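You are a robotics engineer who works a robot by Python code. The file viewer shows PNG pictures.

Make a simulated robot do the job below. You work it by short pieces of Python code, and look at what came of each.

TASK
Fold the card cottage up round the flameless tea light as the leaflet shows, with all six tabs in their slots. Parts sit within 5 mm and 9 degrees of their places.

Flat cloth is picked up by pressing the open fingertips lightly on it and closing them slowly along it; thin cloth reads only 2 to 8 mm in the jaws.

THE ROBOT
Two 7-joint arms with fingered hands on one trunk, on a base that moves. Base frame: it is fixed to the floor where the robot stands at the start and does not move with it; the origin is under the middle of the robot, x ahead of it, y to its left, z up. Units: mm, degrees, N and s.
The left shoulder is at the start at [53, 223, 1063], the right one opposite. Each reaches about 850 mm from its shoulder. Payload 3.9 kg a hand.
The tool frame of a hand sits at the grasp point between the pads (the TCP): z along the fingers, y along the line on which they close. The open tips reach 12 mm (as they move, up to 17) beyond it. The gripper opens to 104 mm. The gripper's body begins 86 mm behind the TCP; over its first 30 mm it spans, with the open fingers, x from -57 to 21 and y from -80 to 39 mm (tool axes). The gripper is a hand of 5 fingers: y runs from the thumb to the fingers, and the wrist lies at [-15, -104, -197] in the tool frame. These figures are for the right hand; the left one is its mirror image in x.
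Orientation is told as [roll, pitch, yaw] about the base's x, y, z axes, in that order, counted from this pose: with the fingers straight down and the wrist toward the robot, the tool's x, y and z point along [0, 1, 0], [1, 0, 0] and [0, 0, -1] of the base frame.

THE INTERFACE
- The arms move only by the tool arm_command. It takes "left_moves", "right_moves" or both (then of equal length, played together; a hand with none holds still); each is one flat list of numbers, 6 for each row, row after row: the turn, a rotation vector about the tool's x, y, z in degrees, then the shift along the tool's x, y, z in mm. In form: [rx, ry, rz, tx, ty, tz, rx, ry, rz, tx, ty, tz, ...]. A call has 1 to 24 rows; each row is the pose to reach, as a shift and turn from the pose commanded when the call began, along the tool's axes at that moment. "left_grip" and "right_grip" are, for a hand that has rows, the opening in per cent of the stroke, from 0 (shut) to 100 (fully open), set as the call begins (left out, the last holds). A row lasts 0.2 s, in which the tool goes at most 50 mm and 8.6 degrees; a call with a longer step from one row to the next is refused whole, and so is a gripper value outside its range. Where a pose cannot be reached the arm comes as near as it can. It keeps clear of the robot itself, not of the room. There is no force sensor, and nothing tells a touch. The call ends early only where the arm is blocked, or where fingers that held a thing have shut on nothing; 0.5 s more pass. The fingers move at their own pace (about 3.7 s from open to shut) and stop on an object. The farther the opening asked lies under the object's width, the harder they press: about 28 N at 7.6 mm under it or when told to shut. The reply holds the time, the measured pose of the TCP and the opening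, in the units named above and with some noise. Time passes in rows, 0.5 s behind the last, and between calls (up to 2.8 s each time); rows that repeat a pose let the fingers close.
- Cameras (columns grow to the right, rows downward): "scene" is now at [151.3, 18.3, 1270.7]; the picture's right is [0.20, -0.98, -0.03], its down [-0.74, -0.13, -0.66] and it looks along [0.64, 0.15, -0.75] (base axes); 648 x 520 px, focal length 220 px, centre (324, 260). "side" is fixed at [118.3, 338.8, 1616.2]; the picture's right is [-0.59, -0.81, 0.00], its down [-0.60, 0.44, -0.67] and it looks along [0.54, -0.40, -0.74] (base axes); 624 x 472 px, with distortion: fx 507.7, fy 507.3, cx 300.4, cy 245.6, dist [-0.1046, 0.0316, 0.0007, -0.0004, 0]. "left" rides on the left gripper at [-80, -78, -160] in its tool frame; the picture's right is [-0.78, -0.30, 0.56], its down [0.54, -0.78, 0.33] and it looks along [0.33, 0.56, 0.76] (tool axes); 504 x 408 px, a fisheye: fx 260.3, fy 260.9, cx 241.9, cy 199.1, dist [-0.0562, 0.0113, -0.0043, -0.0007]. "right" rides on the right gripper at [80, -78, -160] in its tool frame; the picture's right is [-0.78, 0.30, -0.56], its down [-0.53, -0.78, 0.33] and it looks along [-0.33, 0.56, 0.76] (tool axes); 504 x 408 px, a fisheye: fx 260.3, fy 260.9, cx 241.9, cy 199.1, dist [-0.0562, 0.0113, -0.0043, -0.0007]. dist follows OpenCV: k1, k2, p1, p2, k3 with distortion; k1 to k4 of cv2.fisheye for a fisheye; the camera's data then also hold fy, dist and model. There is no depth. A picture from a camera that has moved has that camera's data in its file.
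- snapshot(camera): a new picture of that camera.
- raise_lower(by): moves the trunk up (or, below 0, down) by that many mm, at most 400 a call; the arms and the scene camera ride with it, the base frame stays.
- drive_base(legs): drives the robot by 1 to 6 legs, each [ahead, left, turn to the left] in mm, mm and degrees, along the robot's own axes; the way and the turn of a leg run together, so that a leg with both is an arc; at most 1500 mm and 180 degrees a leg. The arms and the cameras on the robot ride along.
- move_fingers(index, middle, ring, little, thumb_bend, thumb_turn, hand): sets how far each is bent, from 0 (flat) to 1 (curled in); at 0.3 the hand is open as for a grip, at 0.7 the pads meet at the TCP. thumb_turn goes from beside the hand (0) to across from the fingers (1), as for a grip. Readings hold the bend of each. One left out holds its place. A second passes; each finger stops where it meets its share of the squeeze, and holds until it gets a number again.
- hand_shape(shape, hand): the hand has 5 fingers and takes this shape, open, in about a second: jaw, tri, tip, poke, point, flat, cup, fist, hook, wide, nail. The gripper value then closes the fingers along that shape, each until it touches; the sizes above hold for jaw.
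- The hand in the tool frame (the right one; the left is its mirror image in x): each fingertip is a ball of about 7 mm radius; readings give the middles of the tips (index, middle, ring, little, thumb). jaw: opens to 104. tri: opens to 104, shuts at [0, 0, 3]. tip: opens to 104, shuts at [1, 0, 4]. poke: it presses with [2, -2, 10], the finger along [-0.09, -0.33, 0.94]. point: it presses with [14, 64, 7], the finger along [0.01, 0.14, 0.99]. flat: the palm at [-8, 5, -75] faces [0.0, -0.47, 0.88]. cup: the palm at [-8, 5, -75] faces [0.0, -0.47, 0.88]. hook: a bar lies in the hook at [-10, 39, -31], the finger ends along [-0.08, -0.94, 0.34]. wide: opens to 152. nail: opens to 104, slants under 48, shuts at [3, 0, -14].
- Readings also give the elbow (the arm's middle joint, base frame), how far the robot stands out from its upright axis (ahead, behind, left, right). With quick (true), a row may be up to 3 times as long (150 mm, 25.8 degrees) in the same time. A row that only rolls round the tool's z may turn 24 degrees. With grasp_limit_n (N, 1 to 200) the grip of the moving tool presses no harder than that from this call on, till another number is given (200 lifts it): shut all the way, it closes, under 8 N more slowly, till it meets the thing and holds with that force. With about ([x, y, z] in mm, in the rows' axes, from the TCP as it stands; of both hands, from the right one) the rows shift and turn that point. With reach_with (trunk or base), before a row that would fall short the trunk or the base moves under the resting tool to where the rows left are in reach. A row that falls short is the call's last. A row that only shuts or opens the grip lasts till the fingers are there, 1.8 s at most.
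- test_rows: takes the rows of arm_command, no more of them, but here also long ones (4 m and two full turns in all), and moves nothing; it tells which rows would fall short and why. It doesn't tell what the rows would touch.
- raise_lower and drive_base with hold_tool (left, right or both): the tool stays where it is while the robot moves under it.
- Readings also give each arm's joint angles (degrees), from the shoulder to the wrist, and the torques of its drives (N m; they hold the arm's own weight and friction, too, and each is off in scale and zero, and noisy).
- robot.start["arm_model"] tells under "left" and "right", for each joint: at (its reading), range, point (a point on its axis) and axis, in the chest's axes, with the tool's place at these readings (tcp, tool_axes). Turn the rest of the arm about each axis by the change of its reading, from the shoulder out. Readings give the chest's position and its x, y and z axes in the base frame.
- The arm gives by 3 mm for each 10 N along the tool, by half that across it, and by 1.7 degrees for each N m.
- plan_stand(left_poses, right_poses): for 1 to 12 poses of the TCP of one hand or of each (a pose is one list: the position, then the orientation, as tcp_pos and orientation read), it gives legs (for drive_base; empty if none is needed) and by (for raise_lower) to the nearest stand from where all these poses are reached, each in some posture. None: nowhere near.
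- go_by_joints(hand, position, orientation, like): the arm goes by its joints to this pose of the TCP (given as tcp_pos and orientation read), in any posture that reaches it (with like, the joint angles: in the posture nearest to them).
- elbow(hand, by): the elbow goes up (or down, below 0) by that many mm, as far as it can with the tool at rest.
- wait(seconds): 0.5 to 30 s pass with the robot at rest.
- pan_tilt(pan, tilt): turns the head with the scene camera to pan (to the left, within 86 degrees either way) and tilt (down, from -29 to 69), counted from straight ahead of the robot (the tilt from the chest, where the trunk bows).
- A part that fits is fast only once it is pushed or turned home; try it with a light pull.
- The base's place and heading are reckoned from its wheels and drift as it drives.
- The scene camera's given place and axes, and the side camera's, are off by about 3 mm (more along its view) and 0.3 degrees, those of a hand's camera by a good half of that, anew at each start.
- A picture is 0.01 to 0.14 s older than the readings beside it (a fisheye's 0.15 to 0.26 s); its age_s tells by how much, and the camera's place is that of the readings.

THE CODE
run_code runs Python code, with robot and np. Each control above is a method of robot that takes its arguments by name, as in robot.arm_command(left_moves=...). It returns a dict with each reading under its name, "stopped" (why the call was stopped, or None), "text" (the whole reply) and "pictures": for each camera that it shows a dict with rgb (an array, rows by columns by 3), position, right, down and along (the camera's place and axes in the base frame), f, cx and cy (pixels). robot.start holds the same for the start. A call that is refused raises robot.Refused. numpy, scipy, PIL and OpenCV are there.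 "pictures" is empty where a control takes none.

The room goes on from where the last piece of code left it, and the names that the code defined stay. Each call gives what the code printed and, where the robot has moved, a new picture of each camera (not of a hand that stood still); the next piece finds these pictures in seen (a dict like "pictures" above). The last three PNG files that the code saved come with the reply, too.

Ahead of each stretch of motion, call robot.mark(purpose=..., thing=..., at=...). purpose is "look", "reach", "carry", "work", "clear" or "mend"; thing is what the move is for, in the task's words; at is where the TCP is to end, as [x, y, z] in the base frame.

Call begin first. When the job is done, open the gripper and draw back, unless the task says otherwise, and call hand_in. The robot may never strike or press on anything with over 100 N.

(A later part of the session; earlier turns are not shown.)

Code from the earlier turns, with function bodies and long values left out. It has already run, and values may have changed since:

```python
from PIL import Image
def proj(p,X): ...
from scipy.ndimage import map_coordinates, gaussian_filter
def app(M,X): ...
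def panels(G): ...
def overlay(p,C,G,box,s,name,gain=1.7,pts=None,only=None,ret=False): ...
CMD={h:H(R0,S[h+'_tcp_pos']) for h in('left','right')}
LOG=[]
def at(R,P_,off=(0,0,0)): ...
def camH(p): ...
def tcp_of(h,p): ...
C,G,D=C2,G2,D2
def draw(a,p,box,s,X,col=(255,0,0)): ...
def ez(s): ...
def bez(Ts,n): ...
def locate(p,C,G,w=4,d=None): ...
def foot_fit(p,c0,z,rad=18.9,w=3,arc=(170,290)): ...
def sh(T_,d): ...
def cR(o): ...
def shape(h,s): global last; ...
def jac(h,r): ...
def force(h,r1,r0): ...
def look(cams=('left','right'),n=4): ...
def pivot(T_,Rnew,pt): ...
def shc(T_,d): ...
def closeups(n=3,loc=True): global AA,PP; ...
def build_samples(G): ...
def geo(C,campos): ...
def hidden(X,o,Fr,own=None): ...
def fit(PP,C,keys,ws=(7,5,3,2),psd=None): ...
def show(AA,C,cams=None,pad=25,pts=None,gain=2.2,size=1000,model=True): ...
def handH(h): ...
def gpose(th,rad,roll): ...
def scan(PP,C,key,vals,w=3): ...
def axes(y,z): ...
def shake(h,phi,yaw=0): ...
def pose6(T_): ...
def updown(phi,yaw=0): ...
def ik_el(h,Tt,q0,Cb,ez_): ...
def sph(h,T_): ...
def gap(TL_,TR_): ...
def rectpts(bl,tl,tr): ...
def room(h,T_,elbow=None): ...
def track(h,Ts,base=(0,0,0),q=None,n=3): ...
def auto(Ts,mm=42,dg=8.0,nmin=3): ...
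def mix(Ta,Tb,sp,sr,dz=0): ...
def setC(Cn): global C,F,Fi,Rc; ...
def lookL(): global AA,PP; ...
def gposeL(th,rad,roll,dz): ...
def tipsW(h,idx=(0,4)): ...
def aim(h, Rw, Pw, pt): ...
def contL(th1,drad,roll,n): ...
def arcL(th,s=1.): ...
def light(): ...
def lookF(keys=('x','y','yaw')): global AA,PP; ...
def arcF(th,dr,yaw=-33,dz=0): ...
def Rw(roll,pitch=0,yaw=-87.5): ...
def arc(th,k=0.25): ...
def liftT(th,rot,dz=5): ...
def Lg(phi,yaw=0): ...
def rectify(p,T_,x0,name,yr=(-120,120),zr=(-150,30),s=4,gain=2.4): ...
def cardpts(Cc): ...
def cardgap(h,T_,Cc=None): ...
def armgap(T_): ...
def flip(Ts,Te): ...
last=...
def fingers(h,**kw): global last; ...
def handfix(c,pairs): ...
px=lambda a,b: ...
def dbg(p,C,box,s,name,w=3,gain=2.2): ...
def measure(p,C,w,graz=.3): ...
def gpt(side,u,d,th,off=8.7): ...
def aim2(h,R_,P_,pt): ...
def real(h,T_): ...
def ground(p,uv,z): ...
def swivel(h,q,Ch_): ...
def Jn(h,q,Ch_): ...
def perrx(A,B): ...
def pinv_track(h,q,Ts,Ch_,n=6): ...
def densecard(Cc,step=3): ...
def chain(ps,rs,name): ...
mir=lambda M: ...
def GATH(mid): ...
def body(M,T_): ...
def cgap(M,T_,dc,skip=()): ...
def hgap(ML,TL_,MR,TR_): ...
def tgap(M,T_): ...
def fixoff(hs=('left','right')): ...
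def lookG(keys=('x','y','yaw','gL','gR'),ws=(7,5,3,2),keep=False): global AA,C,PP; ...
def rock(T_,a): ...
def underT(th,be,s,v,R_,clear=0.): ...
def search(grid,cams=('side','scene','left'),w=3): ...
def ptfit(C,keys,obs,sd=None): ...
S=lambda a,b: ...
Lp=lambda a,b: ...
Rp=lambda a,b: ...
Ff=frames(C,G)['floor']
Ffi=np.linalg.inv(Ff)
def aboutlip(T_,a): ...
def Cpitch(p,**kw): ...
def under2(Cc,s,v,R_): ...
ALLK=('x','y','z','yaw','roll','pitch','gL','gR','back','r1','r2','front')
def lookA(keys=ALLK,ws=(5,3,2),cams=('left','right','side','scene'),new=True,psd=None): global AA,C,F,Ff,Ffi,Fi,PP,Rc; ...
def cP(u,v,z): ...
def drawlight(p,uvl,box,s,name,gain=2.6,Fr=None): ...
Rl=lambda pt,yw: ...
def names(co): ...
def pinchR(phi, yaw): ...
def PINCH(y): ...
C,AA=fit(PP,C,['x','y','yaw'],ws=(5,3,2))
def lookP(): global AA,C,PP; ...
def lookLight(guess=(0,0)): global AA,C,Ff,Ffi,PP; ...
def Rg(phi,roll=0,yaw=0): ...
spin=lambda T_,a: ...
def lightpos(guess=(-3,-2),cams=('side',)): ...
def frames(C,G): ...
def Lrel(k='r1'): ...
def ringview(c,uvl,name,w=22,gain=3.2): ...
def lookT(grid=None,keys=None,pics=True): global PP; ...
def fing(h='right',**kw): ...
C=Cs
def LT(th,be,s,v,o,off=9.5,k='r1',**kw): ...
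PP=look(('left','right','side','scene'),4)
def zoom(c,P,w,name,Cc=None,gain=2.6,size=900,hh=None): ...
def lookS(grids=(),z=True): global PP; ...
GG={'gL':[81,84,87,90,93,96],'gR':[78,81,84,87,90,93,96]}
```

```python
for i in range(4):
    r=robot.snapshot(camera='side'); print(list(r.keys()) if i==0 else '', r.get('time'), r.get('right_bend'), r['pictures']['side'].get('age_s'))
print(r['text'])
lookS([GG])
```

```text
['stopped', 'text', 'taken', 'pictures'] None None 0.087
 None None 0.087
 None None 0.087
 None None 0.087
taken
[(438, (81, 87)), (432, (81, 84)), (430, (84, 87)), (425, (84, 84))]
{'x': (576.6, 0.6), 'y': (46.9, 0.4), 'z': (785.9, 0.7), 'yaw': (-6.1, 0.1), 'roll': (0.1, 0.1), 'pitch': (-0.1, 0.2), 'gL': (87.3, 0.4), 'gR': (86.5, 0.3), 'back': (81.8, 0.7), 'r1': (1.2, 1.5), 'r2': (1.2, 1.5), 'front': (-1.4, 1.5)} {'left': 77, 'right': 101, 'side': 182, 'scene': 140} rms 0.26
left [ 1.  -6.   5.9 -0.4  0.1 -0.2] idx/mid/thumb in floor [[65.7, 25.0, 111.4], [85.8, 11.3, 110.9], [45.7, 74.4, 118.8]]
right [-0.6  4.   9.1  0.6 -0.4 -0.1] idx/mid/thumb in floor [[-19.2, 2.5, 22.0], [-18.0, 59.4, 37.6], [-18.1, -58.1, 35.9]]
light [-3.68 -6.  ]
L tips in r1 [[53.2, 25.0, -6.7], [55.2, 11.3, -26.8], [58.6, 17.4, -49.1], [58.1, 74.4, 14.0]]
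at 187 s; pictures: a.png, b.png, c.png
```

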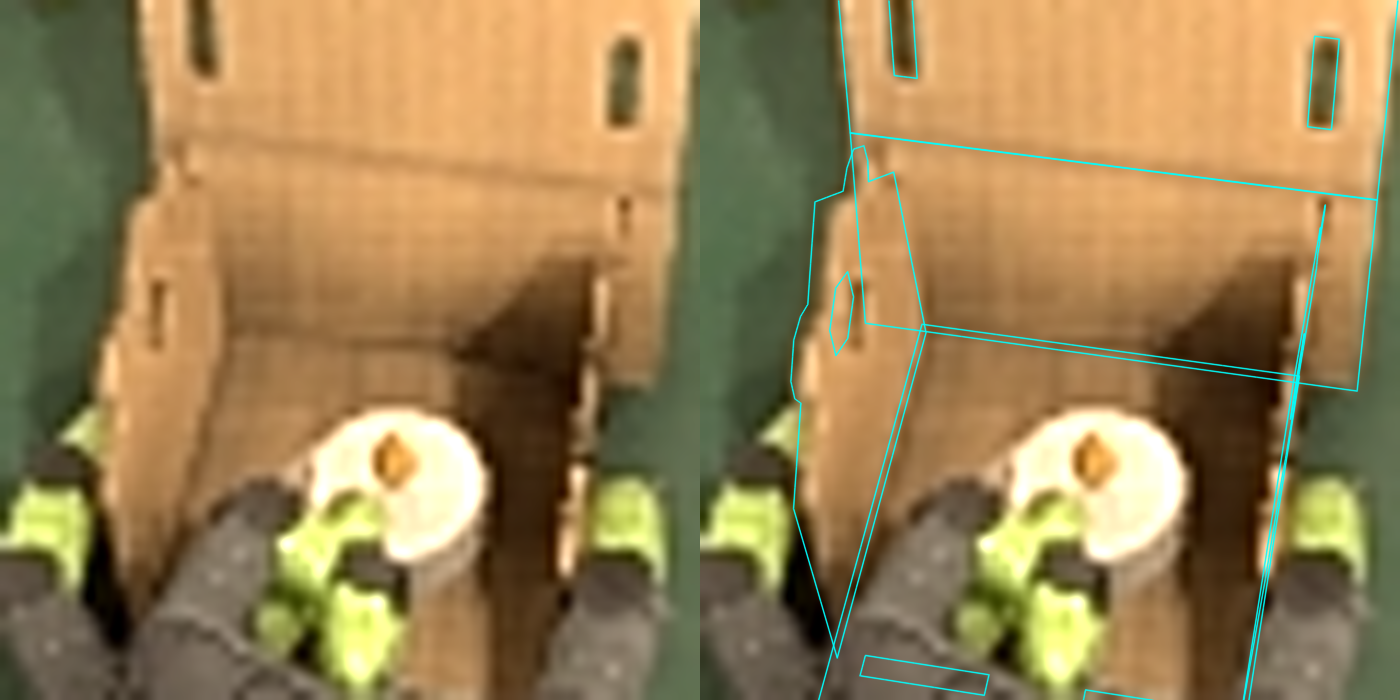

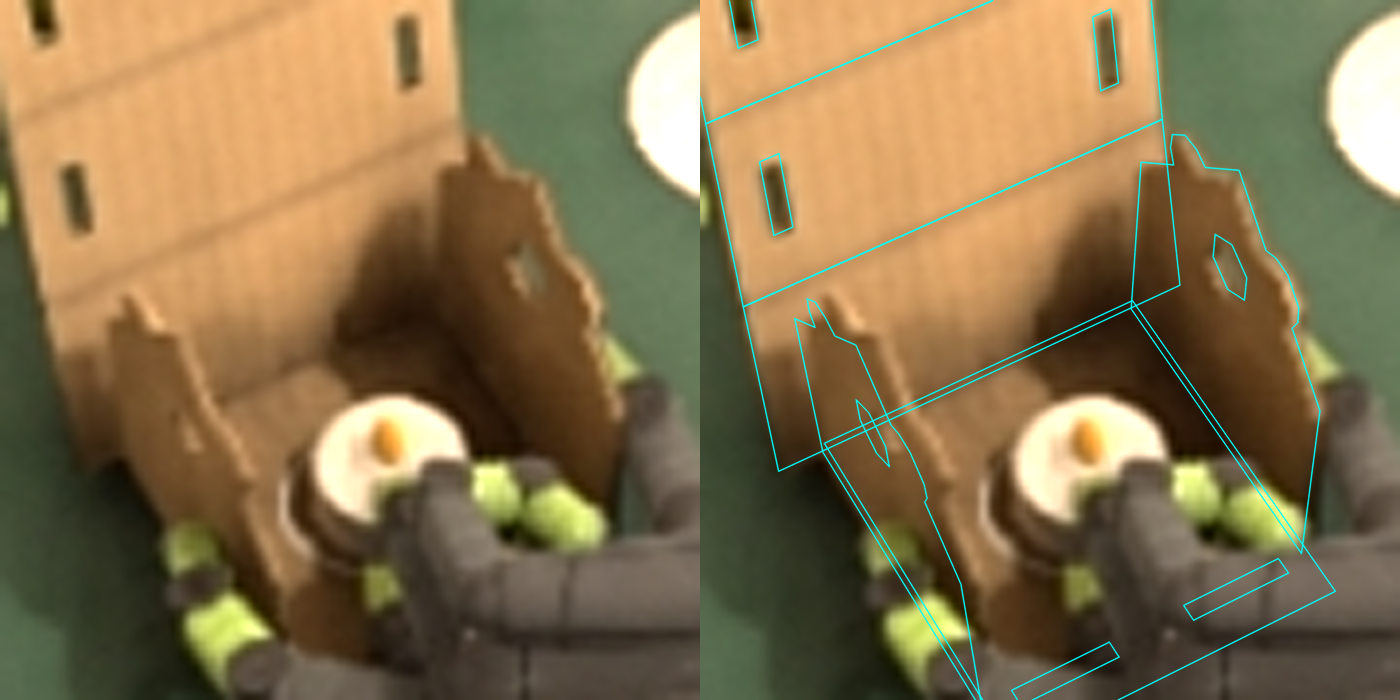

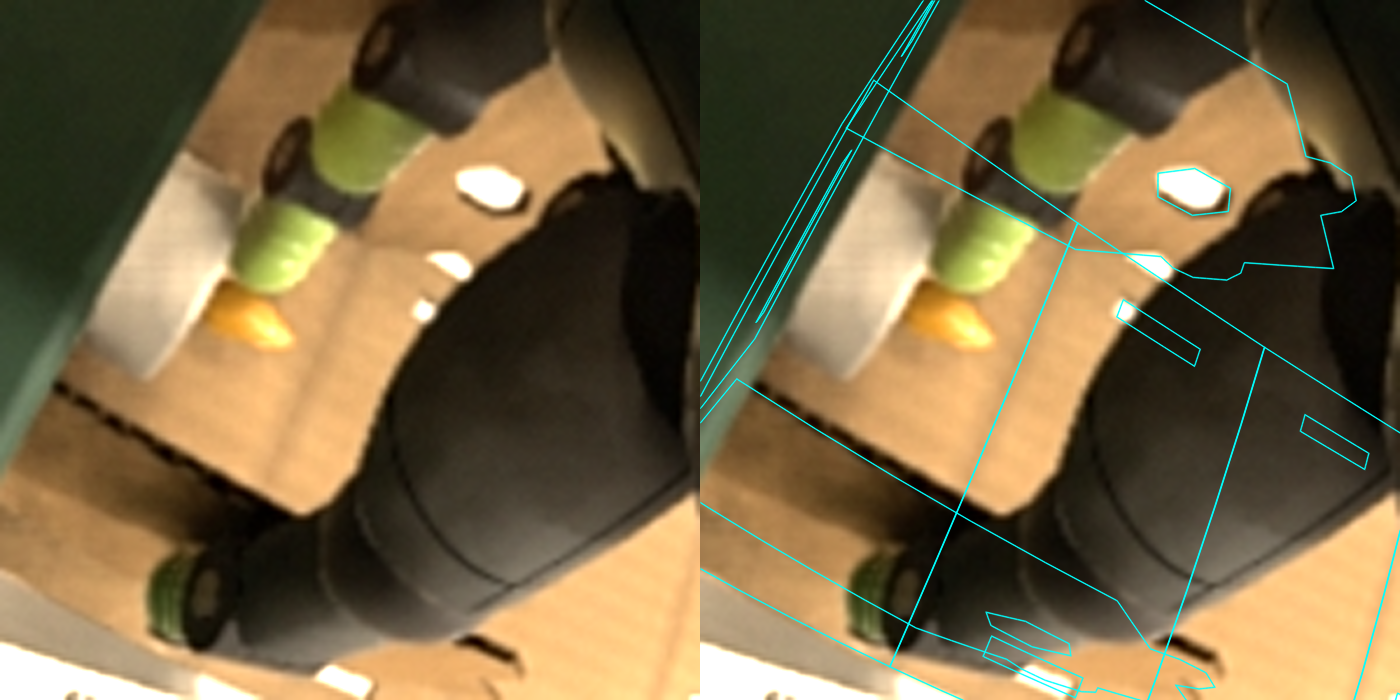

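```python
def wait(s=0.5):
    global last
    last=robot.wait(seconds=s); LOG.append(({k:v for k,v in last.items() if k!='pictures'},{x:CMD[x].copy() for x in CMD}))
    t=last['right_fingertips']; print(last['time'],last['right_bend'],t[0],t[1],t[4],last['right_opening'],last['right_joint torques'][4:])
for i in range(3): wait()
lookS([GG])
```

```text
187.9 [0.71, 0.32, 1.0, 1.0, 0.39, 1.0] [5.3, 5.4, 3.1] [-12.1, 57.0, 3.6] [-3.6, -50.5, 2.0] 41.6 [0.3, -0.14, 0.48]
188.4 [0.71, 0.32, 1.0, 1.0, 0.39, 1.0] [5.9, 5.4, 2.1] [-12.1, 57.0, 3.6] [-3.6, -50.5, 2.0] 41.5 [0.28, -0.11, 0.46]
188.9 [0.71, 0.32, 1.0, 1.0, 0.39, 1.0] [5.9, 5.4, 2.1] [-12.1, 57.0, 3.6] [-3.6, -50.5, 2.0] 41.8 [0.25, -0.1, 0.46]
[(435, (81, 87)), (431, (84, 87)), (427, (96, 87)), (426, (81, 84))]
{'x': (576.2, 0.6), 'y': (46.9, 0.4), 'z': (786.0, 0.7), 'yaw': (-6.2, 0.1), 'roll': (0.1, 0.1), 'pitch': (-0.0, 0.2), 'gL': (90.1, 0.4), 'gR': (86.8, 0.4), 'back': (81.1, 0.9), 'r1': (2.3, 1.6), 'r2': (0.8, 1.5), 'front': (-1.3, 1.6)} {'left': 82, 'right': 91, 'side': 184, 'scene': 144} rms 0.26
left [ 0.6 -6.3  5.6 -0.4  0.2 -0.1] idx/mid/thumb in floor [[65.5, 24.7, 111.1], [85.7, 11.1, 110.6], [45.5, 74.2, 118.5]]
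right [ 0.3  3.8  9.4  0.6 -0.5 -0.1] idx/mid/thumb in floor [[-19.8, 0.0, 23.5], [-16.3, 52.8, 37.2], [-16.5, -55.0, 36.8]]
light [-3.48 -6.78]
L tips in r1 [[52.9, 24.7, -6.3], [54.7, 11.1, -26.3], [58.0, 17.3, -48.7], [57.9, 74.2, 14.5]]
at 189 s; pictures: scene, side, a.png, b.png, c.png
```

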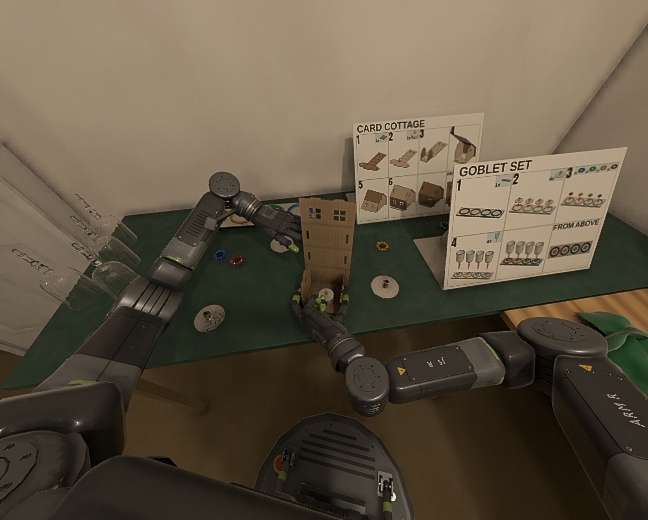

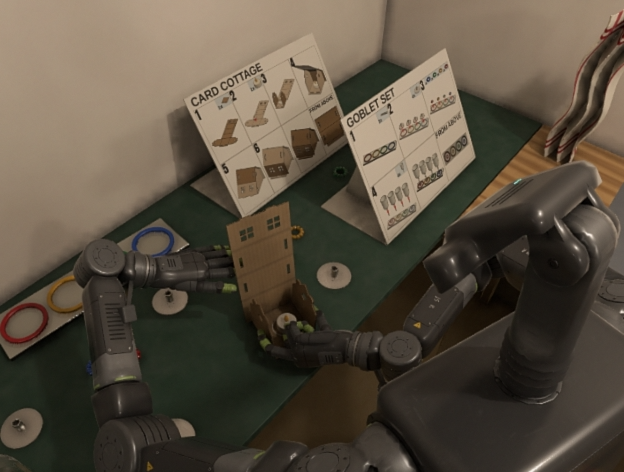

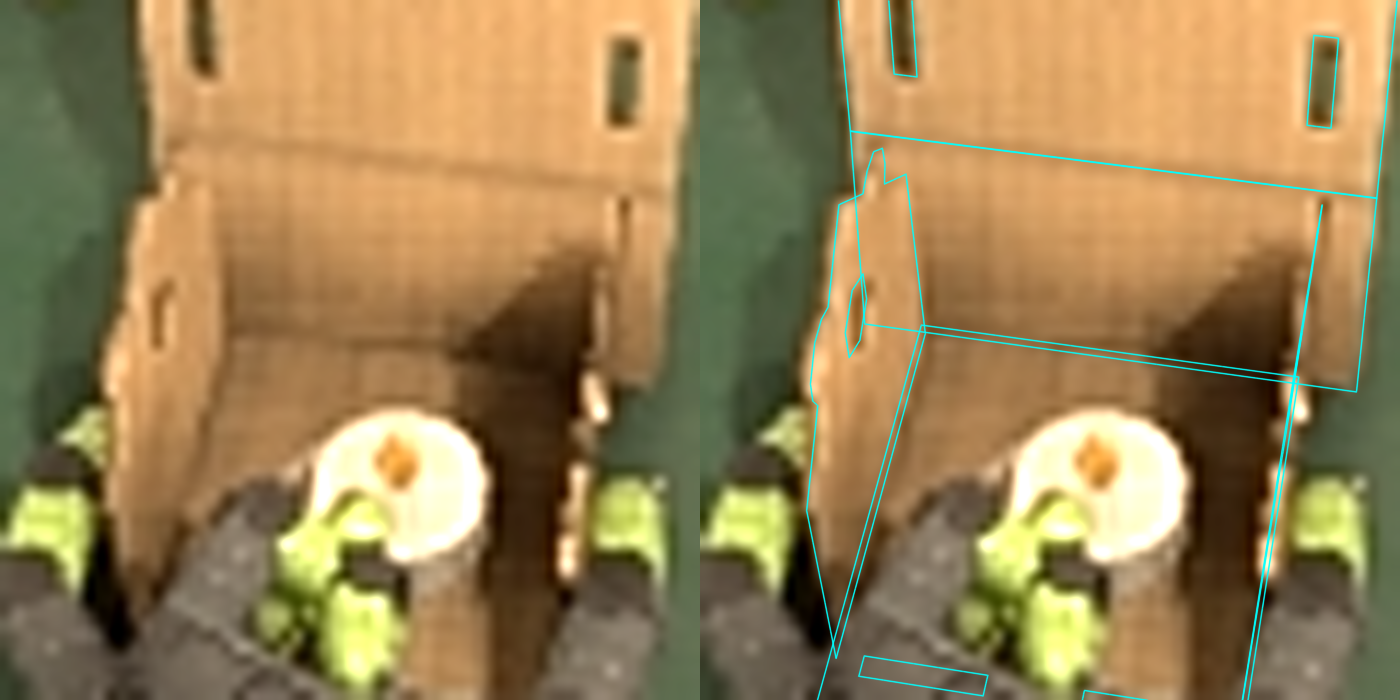

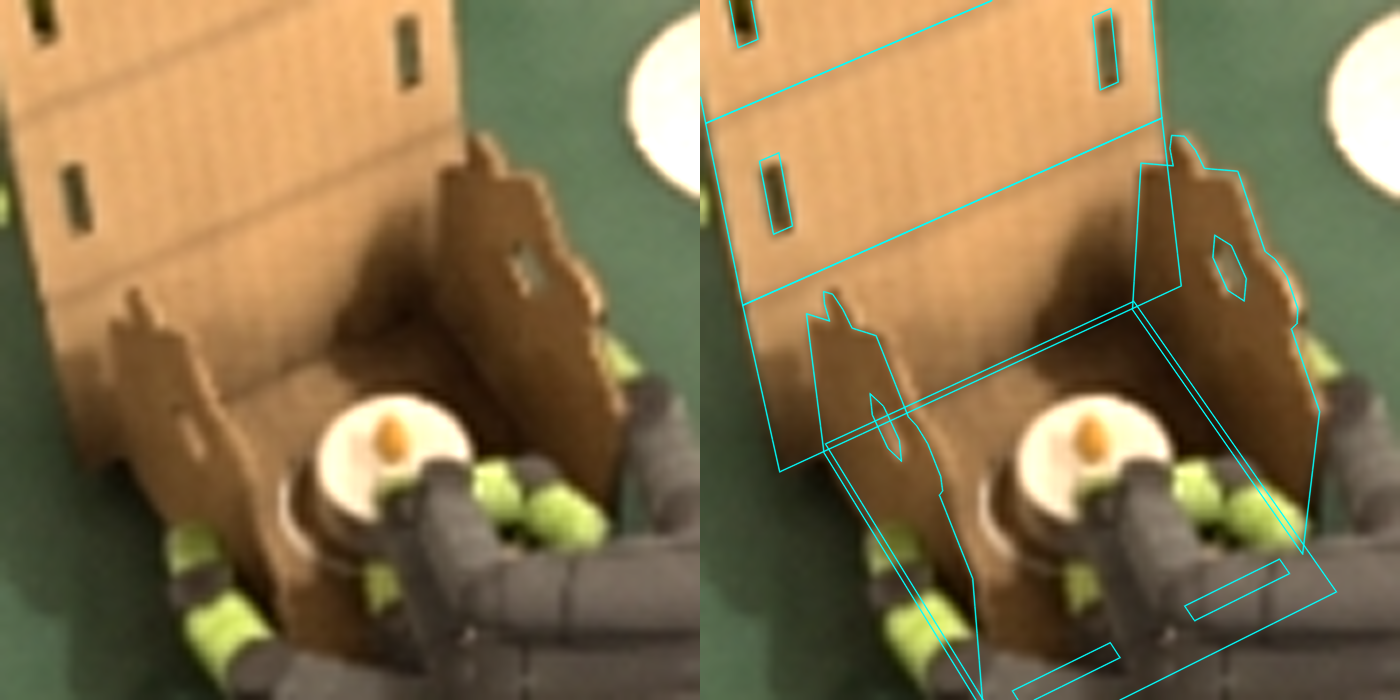

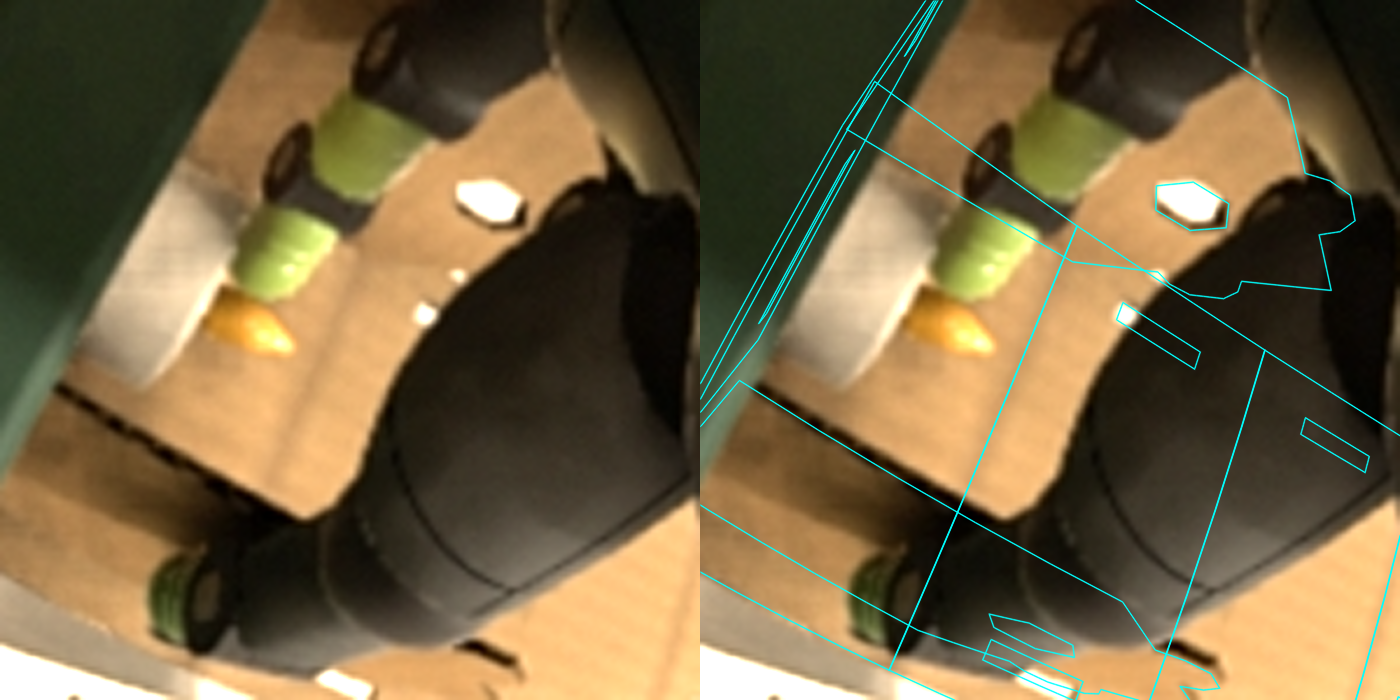

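```python
fing(index=0.625,thumb_bend=0.399); wait()
C['gR']=90
lookS([{'gL':[87,90,93],'gR':[87,90,93]}])
```

```text
t 190.2 stopped None
right tcp [556.9, 44.1, 814.1] [-78.8, 4.0, 85.5] err [ 0.07  1.19  4.45  0.56 -0.46 -0.08] open 51.8
   q [70.0, 18.6, -106.1, 124.8, -25.9, -71.4, 3.5] tau [5.71, 0.6, 1.84, 0.83, 0.65, -0.25, 0.53]
   bend [0.65, 0.32, 1.0, 1.0, 0.38, 1.0] tips [[7.1, 13.9, 2.8], [-12.0, 56.5, 3.9], [-24.8, -9.4, -62.1], [-35.8, -9.6, -66.7], [-2.2, -52.3, 2.5]]
190.9 [0.65, 0.32, 1.0, 1.0, 0.38, 1.0] [7.1, 13.9, 2.8] [-12.0, 56.5, 3.9] [-3.0, -49.2, 3.0] 49.0 [0.88, 0.32, 0.59]
[(412, (90, 87)), (406, (87, 87)), (403, (93, 87)), (393, (90, 90))]
{'x': (575.5, 0.7), 'y': (46.8, 0.4), 'z': (786.3, 0.7), 'yaw': (-6.2, 0.1), 'roll': (0.0, 0.1), 'pitch': (0.1, 0.2), 'gL': (92.4, 0.5), 'gR': (89.5, 0.9), 'back': (80.4, 1.0), 'r1': (3.3, 1.7), 'r2': (1.0, 1.5), 'front': (-1.5, 1.6)} {'left': 88, 'right': 88, 'side': 137, 'scene': 142} rms 0.23
left [-0.  -6.5  6.2 -0.4  0.2 -0.3] idx/mid/thumb in floor [[65.1, 24.6, 111.8], [85.2, 11.0, 111.4], [45.1, 74.1, 119.1]]
right [-0.3  2.7 10.7  0.6 -0.6 -0.3] idx/mid/thumb in floor [[-19.4, 7.5, 22.6], [-15.8, 51.4, 38.2], [-15.8, -54.7, 36.9]]
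light [-3.33 -0.01]
L tips in r1 [[53.5, 24.6, -5.3], [55.3, 11.0, -25.4], [58.5, 17.1, -47.8], [58.6, 74.1, 15.3]]
at 191 s; pictures: scene, right, side, a.png, b.png, c.png
```

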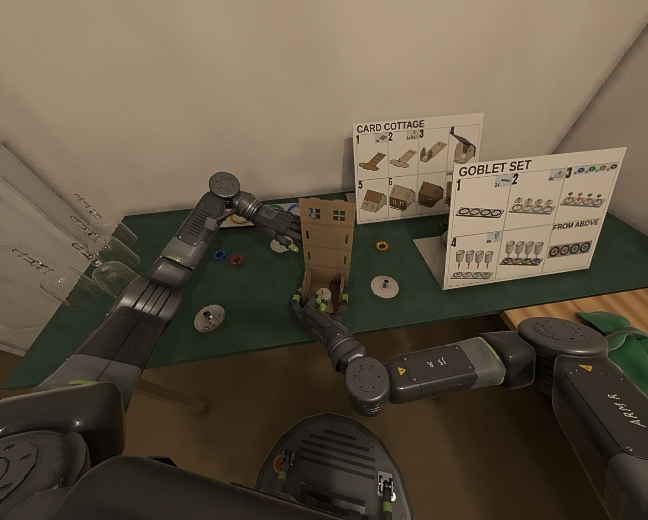

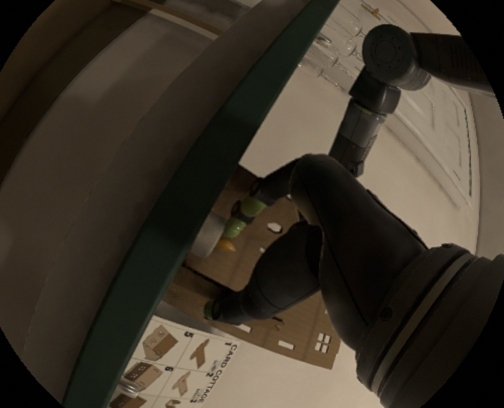

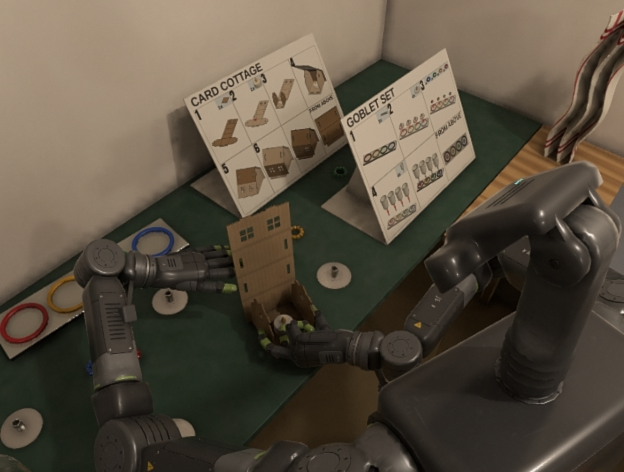

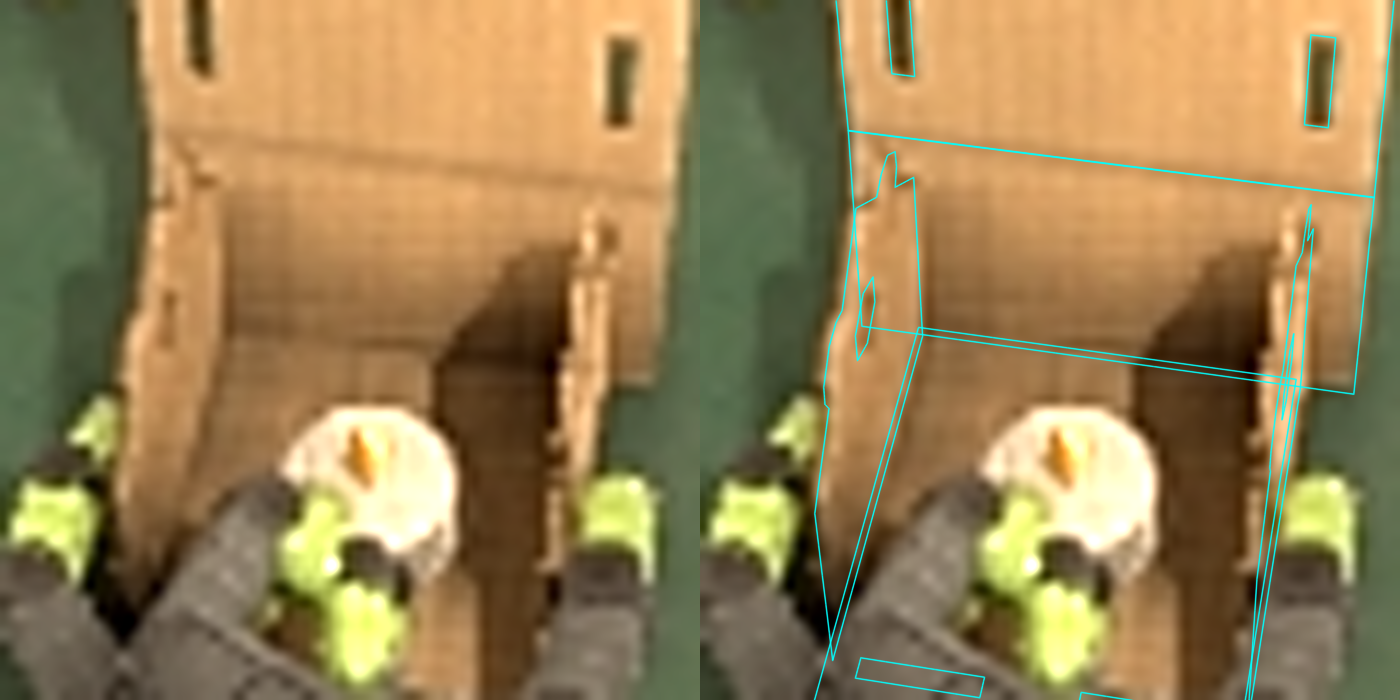

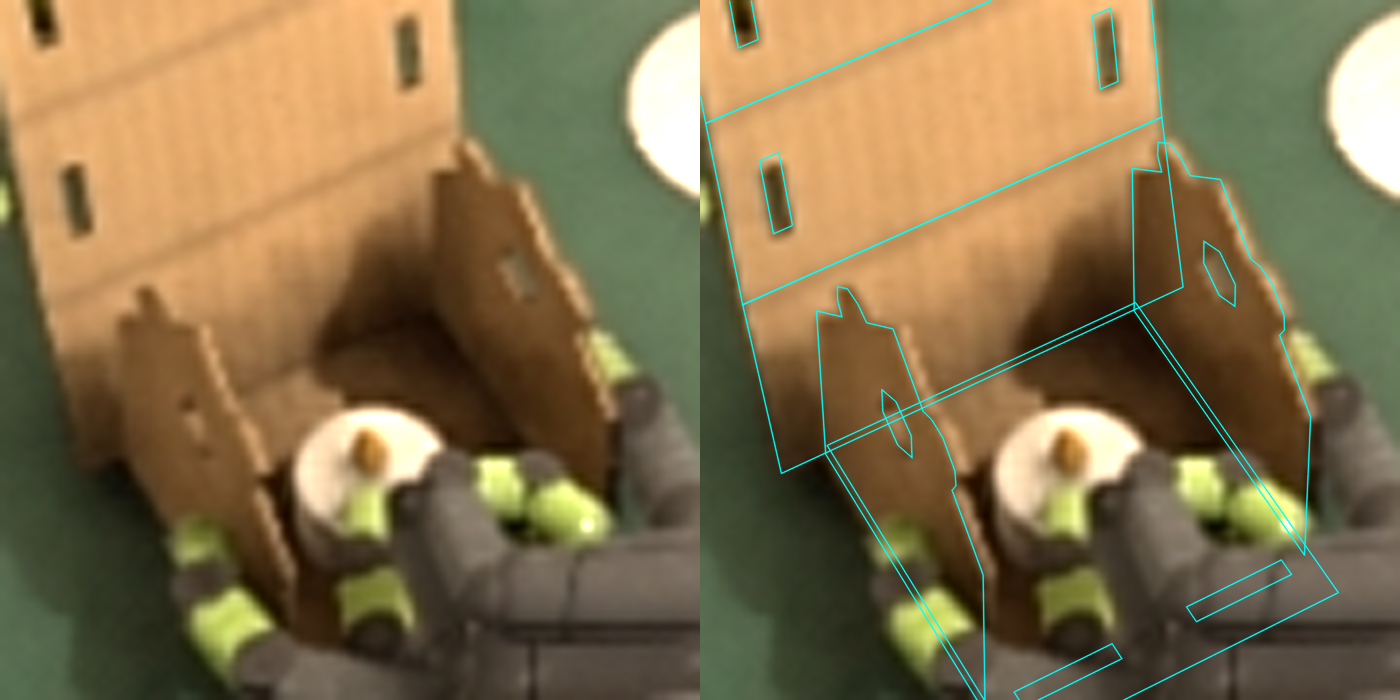

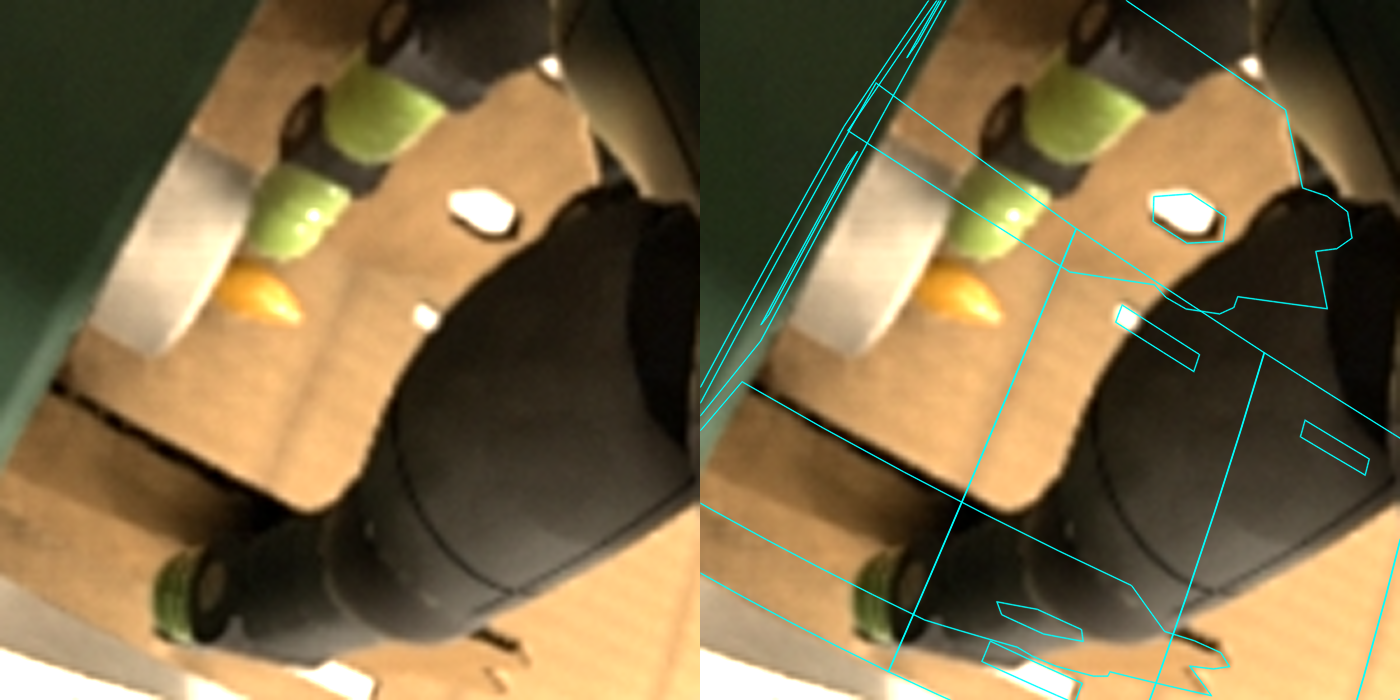

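```python
print(panels(G)['gL'][0]); print(panels(G)['r1']); print(panels(G)['front'][0]); print(panels(G)['floor'])
def gscan(pr=True):
    out={}
    o=np.array(panels(G)['gL'][0],float); e=np.vstack([o,o[:1]]); e=np.concatenate([np.linspace(e[i],e[i+1],max(2,int(np.linalg.norm(e[i+1]-e[i])*1.5))) for i in range(len(o))]); e=e[e[:,0]>60]
    aa=np.arange(82,99,.1)
    for k in('gL','gR'):
        for c in('side','scene'):
            im=AA[c]['rgb'][...,0].astype(float); vals=[]
            for a in aa:
                X=app(frames(dict(C,**{k:a}),G)[k],np.c_[e,0*e[:,0]]); u_=app(Ffi,X)[:,0]; X=X[u_<-2] if c=='scene' or k=='gL' else X[u_<10]
                uv=proj(AA[c],X); vals.append(map_coordinates(im,[uv[:,1],uv[:,0]],order=3).mean())
            out[k,c]=round(float(aa[np.argmax(vals)]),1)
    print(out); return out
gscan()
wait(); lookS(); gscan()
```

```text
[(0, np.float64(-42.58657632757678)), (np.float64(59.00074091887666), np.float64(-42.58657632757678)), (np.float64(73.72838146894392), np.float64(-27.858935777509508)), (np.float64(78.11244351230052), np.float64(-29.838834764831844)), (np.float64(83.41574437119964), np.float64(-29.48528137423857)), (np.float64(89.072598620692), np.float64(-23.828427124746188)), (np.float64(89.42615201128528), np.float64(-18.525126265847085)), (np.float64(87.44625302396295), np.float64(-14.14106422249049)), (np.float64(101.58731724645344), 0), (np.float64(87.44625302396295), np.float64(14.14106422249049)), (np.float64(89.42615201128528), np.float64(18.525126265847085)), (np.float64(89.072598620692), np.float64(23.828427124746188)), (np.float64(83.41574437119964), np.float64(29.48528137423857)), (np.float64(78.11244351230052), np.float64(29.838834764831844)), (np.float64(73.72838146894392), np.float64(27.858935777509508)), (np.float64(59.00074091887666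), np.float64(42.58657632757678)), (0, np.float64(42.58657632757678))]
([(0, np.float64(-57.57707422613563)), (62.3, np.float64(-57.57707422613563)), (62.3, np.float64(57.57707422613563)), (0, np.float64(57.57707422613563))], [1, 0, 1, 0], [[(18.65, 41.7), (43.65, 41.7), (43.65, 46.7), (18.65, 46.7)], [(18.65, -46.7), (43.65, -46.7), (43.65, -41.7), (18.65, -41.7)]])
[(0, np.float64(-57.57707422613563)), (58.6, np.float64(-57.57707422613563)), (58.6, -34.5), (61.300000000000004, -31), (61.300000000000004, -16), (58.6, -12.5), (58.6, 12.5), (61.300000000000004, 16), (61.300000000000004, 31), (58.6, 34.5), (58.6, np.float64(57.57707422613563)), (0, np.float64(57.57707422613563))]
([(np.float64(-56.552604866521975), -44.2), (44.0, -44.2), (44.0, 44.2), (np.float64(-56.552604866521975), 44.2)], [0, 0, 0, 1], [[(-46.4, 10.3), (-41.6, 10.3), (-41.6, 37), (-46.4, 37)], [(-46.4, -37), (-41.6, -37), (-41.6, -10.3), (-46.4, -10.3)]])
{('gL', 'side'): 92.8, ('gL', 'scene'): 94.5, ('gR', 'side'): 90.4, ('gR', 'scene'): 87.5}
191.4 [0.65, 0.32, 1.0, 1.0, 0.38, 1.0] [6.7, 14.8, 3.4] [-12.0, 56.5, 3.9] [-3.0, -49.2, 3.0] 49.0 [0.84, 0.35, 0.61]
{'x': (575.8, 0.7), 'y': (46.7, 0.4), 'z': (786.3, 0.7), 'yaw': (-6.1, 0.1), 'roll': (0.0, 0.1), 'pitch': (0.2, 0.2), 'gL': (92.1, 0.5), 'gR': (92.5, 0.3), 'back': (80.9, 1.0), 'r1': (2.8, 1.7), 'r2': (1.1, 1.5), 'front': (-1.4, 1.6)} {'left': 83, 'right': 85, 'side': 152, 'scene': 141} rms 0.24
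left [ 0.4 -6.3  6.3 -0.4  0.2 -0.3] idx/mid/thumb in floor [[65.0, 24.9, 111.9], [85.1, 11.2, 111.4], [45.1, 74.4, 119.2]]
right [-0.2  2.7 10.7  0.6 -0.7 -0.3] idx/mid/thumb in floor [[-19.0, 8.4, 22.8], [-16.1, 51.4, 38.1], [-16.1, -54.7, 36.8]]
light [-3.51  0.56]
L tips in r1 [[53.6, 24.9, -5.7], [55.4, 11.2, -25.7], [58.6, 17.3, -48.1], [58.7, 74.4, 14.9]]
{('gL', 'side'): 92.8, ('gL', 'scene'): 94.4, ('gR', 'side'): 90.7, ('gR', 'scene'): 87.6}
at 191 s; pictures: scene, side, a.png, b.png, c.png
```

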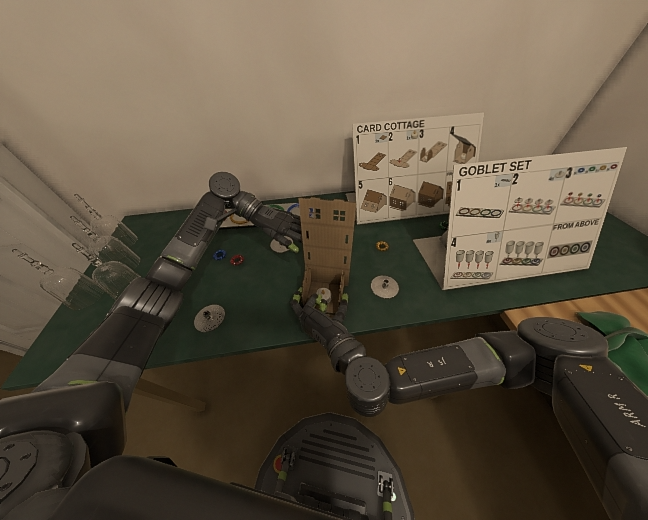

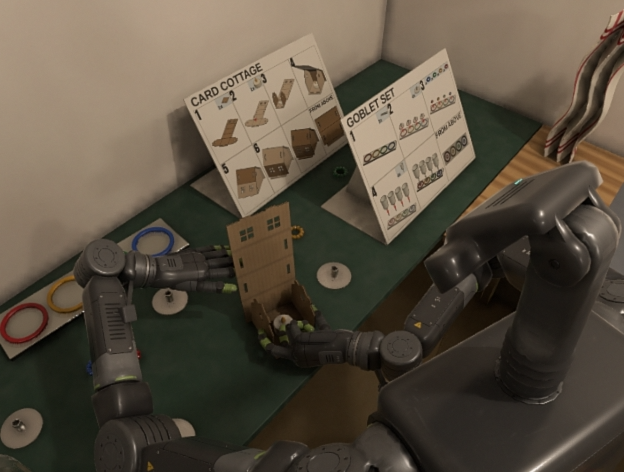

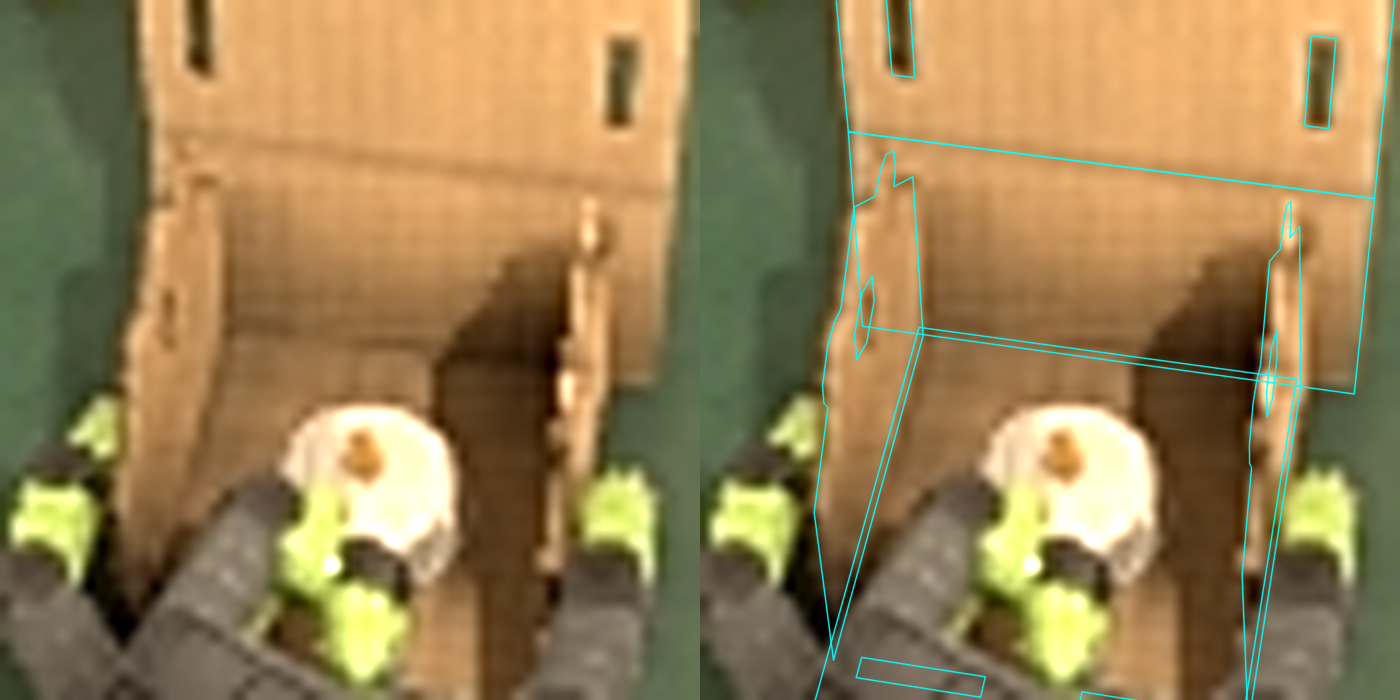

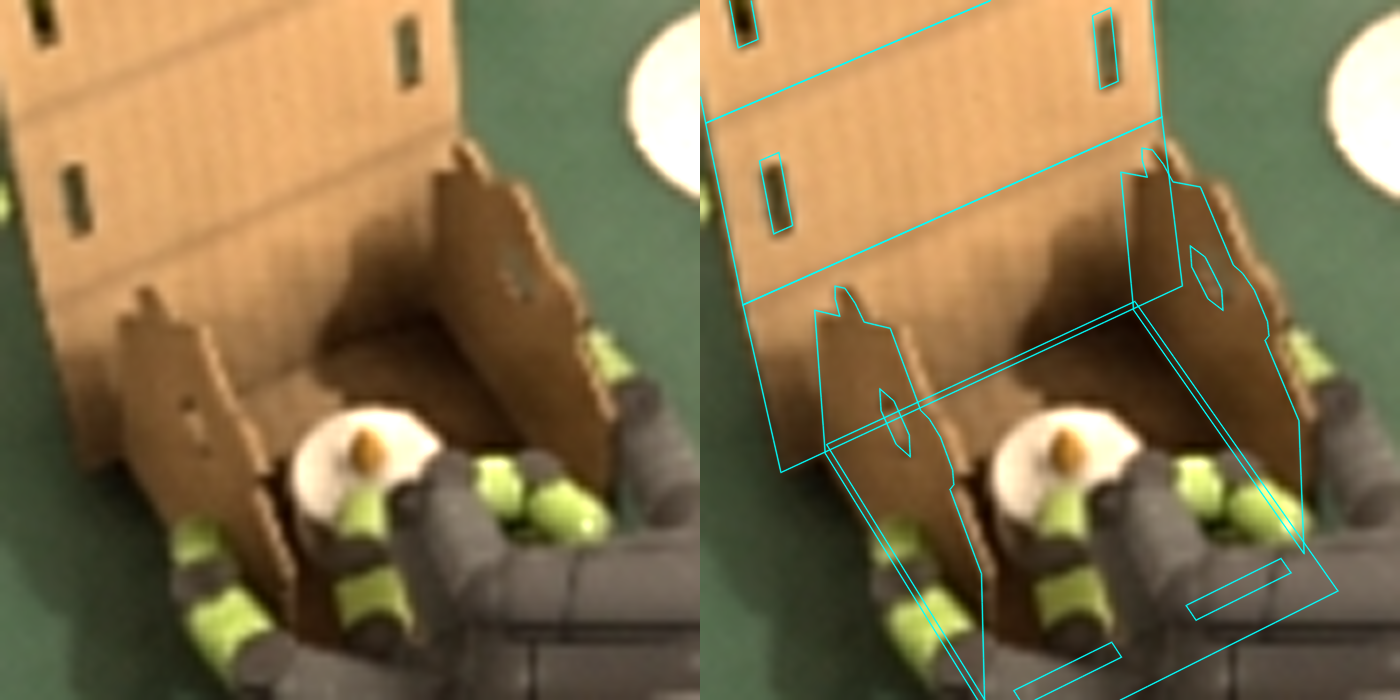

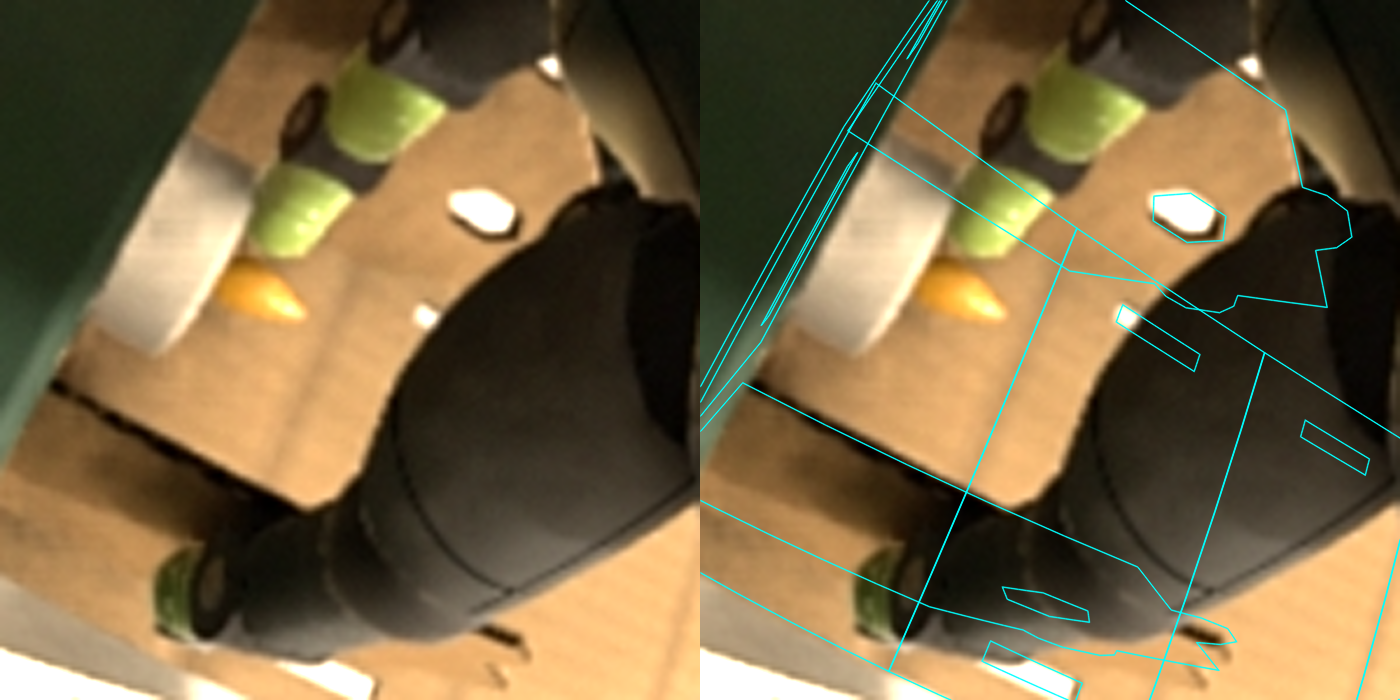

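```python
fing(middle=0.324); wait(0.7)
C.update(gL=90,gR=90.7); lookS(); gscan()
```

```text
t 192.6 stopped None
right tcp [557.9, 44.9, 813.8] [-78.8, 3.9, 85.4] err [ 1.07  1.99  4.15  0.66 -0.47 -0.18] open 50.9
   q [70.0, 18.6, -106.1, 124.7, -26.1, -71.4, 3.6] tau [5.84, 0.8, 1.94, 1.24, 0.44, -0.27, 0.37]
   bend [0.64, 0.31, 1.0, 1.0, 0.37, 1.0] tips [[5.7, 14.7, 4.1], [-12.7, 57.6, 4.4], [-24.8, -9.4, -62.1], [-35.8, -9.6, -66.7], [-2.5, -51.4, 3.2]]
193.6 [0.69, 0.32, 1.0, 1.0, 0.36, 1.0] [6.8, 11.8, 1.6] [-12.0, 56.1, 3.6] [-1.6, -47.6, 3.4] 44.0 [0.64, -0.08, 0.51]
{'x': (576.1, 0.7), 'y': (46.7, 0.4), 'z': (786.0, 0.7), 'yaw': (-6.3, 0.1), 'roll': (0.0, 0.1), 'pitch': (-0.1, 0.2), 'gL': (89.8, 0.5), 'gR': (95.8, 0.8), 'back': (81.0, 0.9), 'r1': (2.1, 1.5), 'r2': (1.2, 1.4), 'front': (-1.2, 1.5)} {'left': 88, 'right': 91, 'side': 141, 'scene': 142} rms 0.24
left [ 0.8 -5.8  5.8 -0.4  0.1 -0.2] idx/mid/thumb in floor [[65.6, 25.4, 111.3], [85.8, 11.7, 110.8], [45.5, 74.8, 118.7]]
right [ 0.2  3.7 10.1  0.6 -0.5 -0.2] idx/mid/thumb in floor [[-20.7, 6.4, 23.0], [-16.4, 52.0, 38.0], [-15.6, -52.2, 35.0]]
light [-3.75 -1.53]
L tips in r1 [[53.1, 25.4, -5.9], [55.1, 11.7, -26.0], [58.5, 17.9, -48.3], [58.1, 74.8, 14.9]]
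{('gL', 'side'): 91.0, ('gL', 'scene'): 92.4, ('gR', 'side'): 95.8, ('gR', 'scene'): 92.8}
at 194 s; pictures: scene, right, side, a.png, b.png, c.png
```

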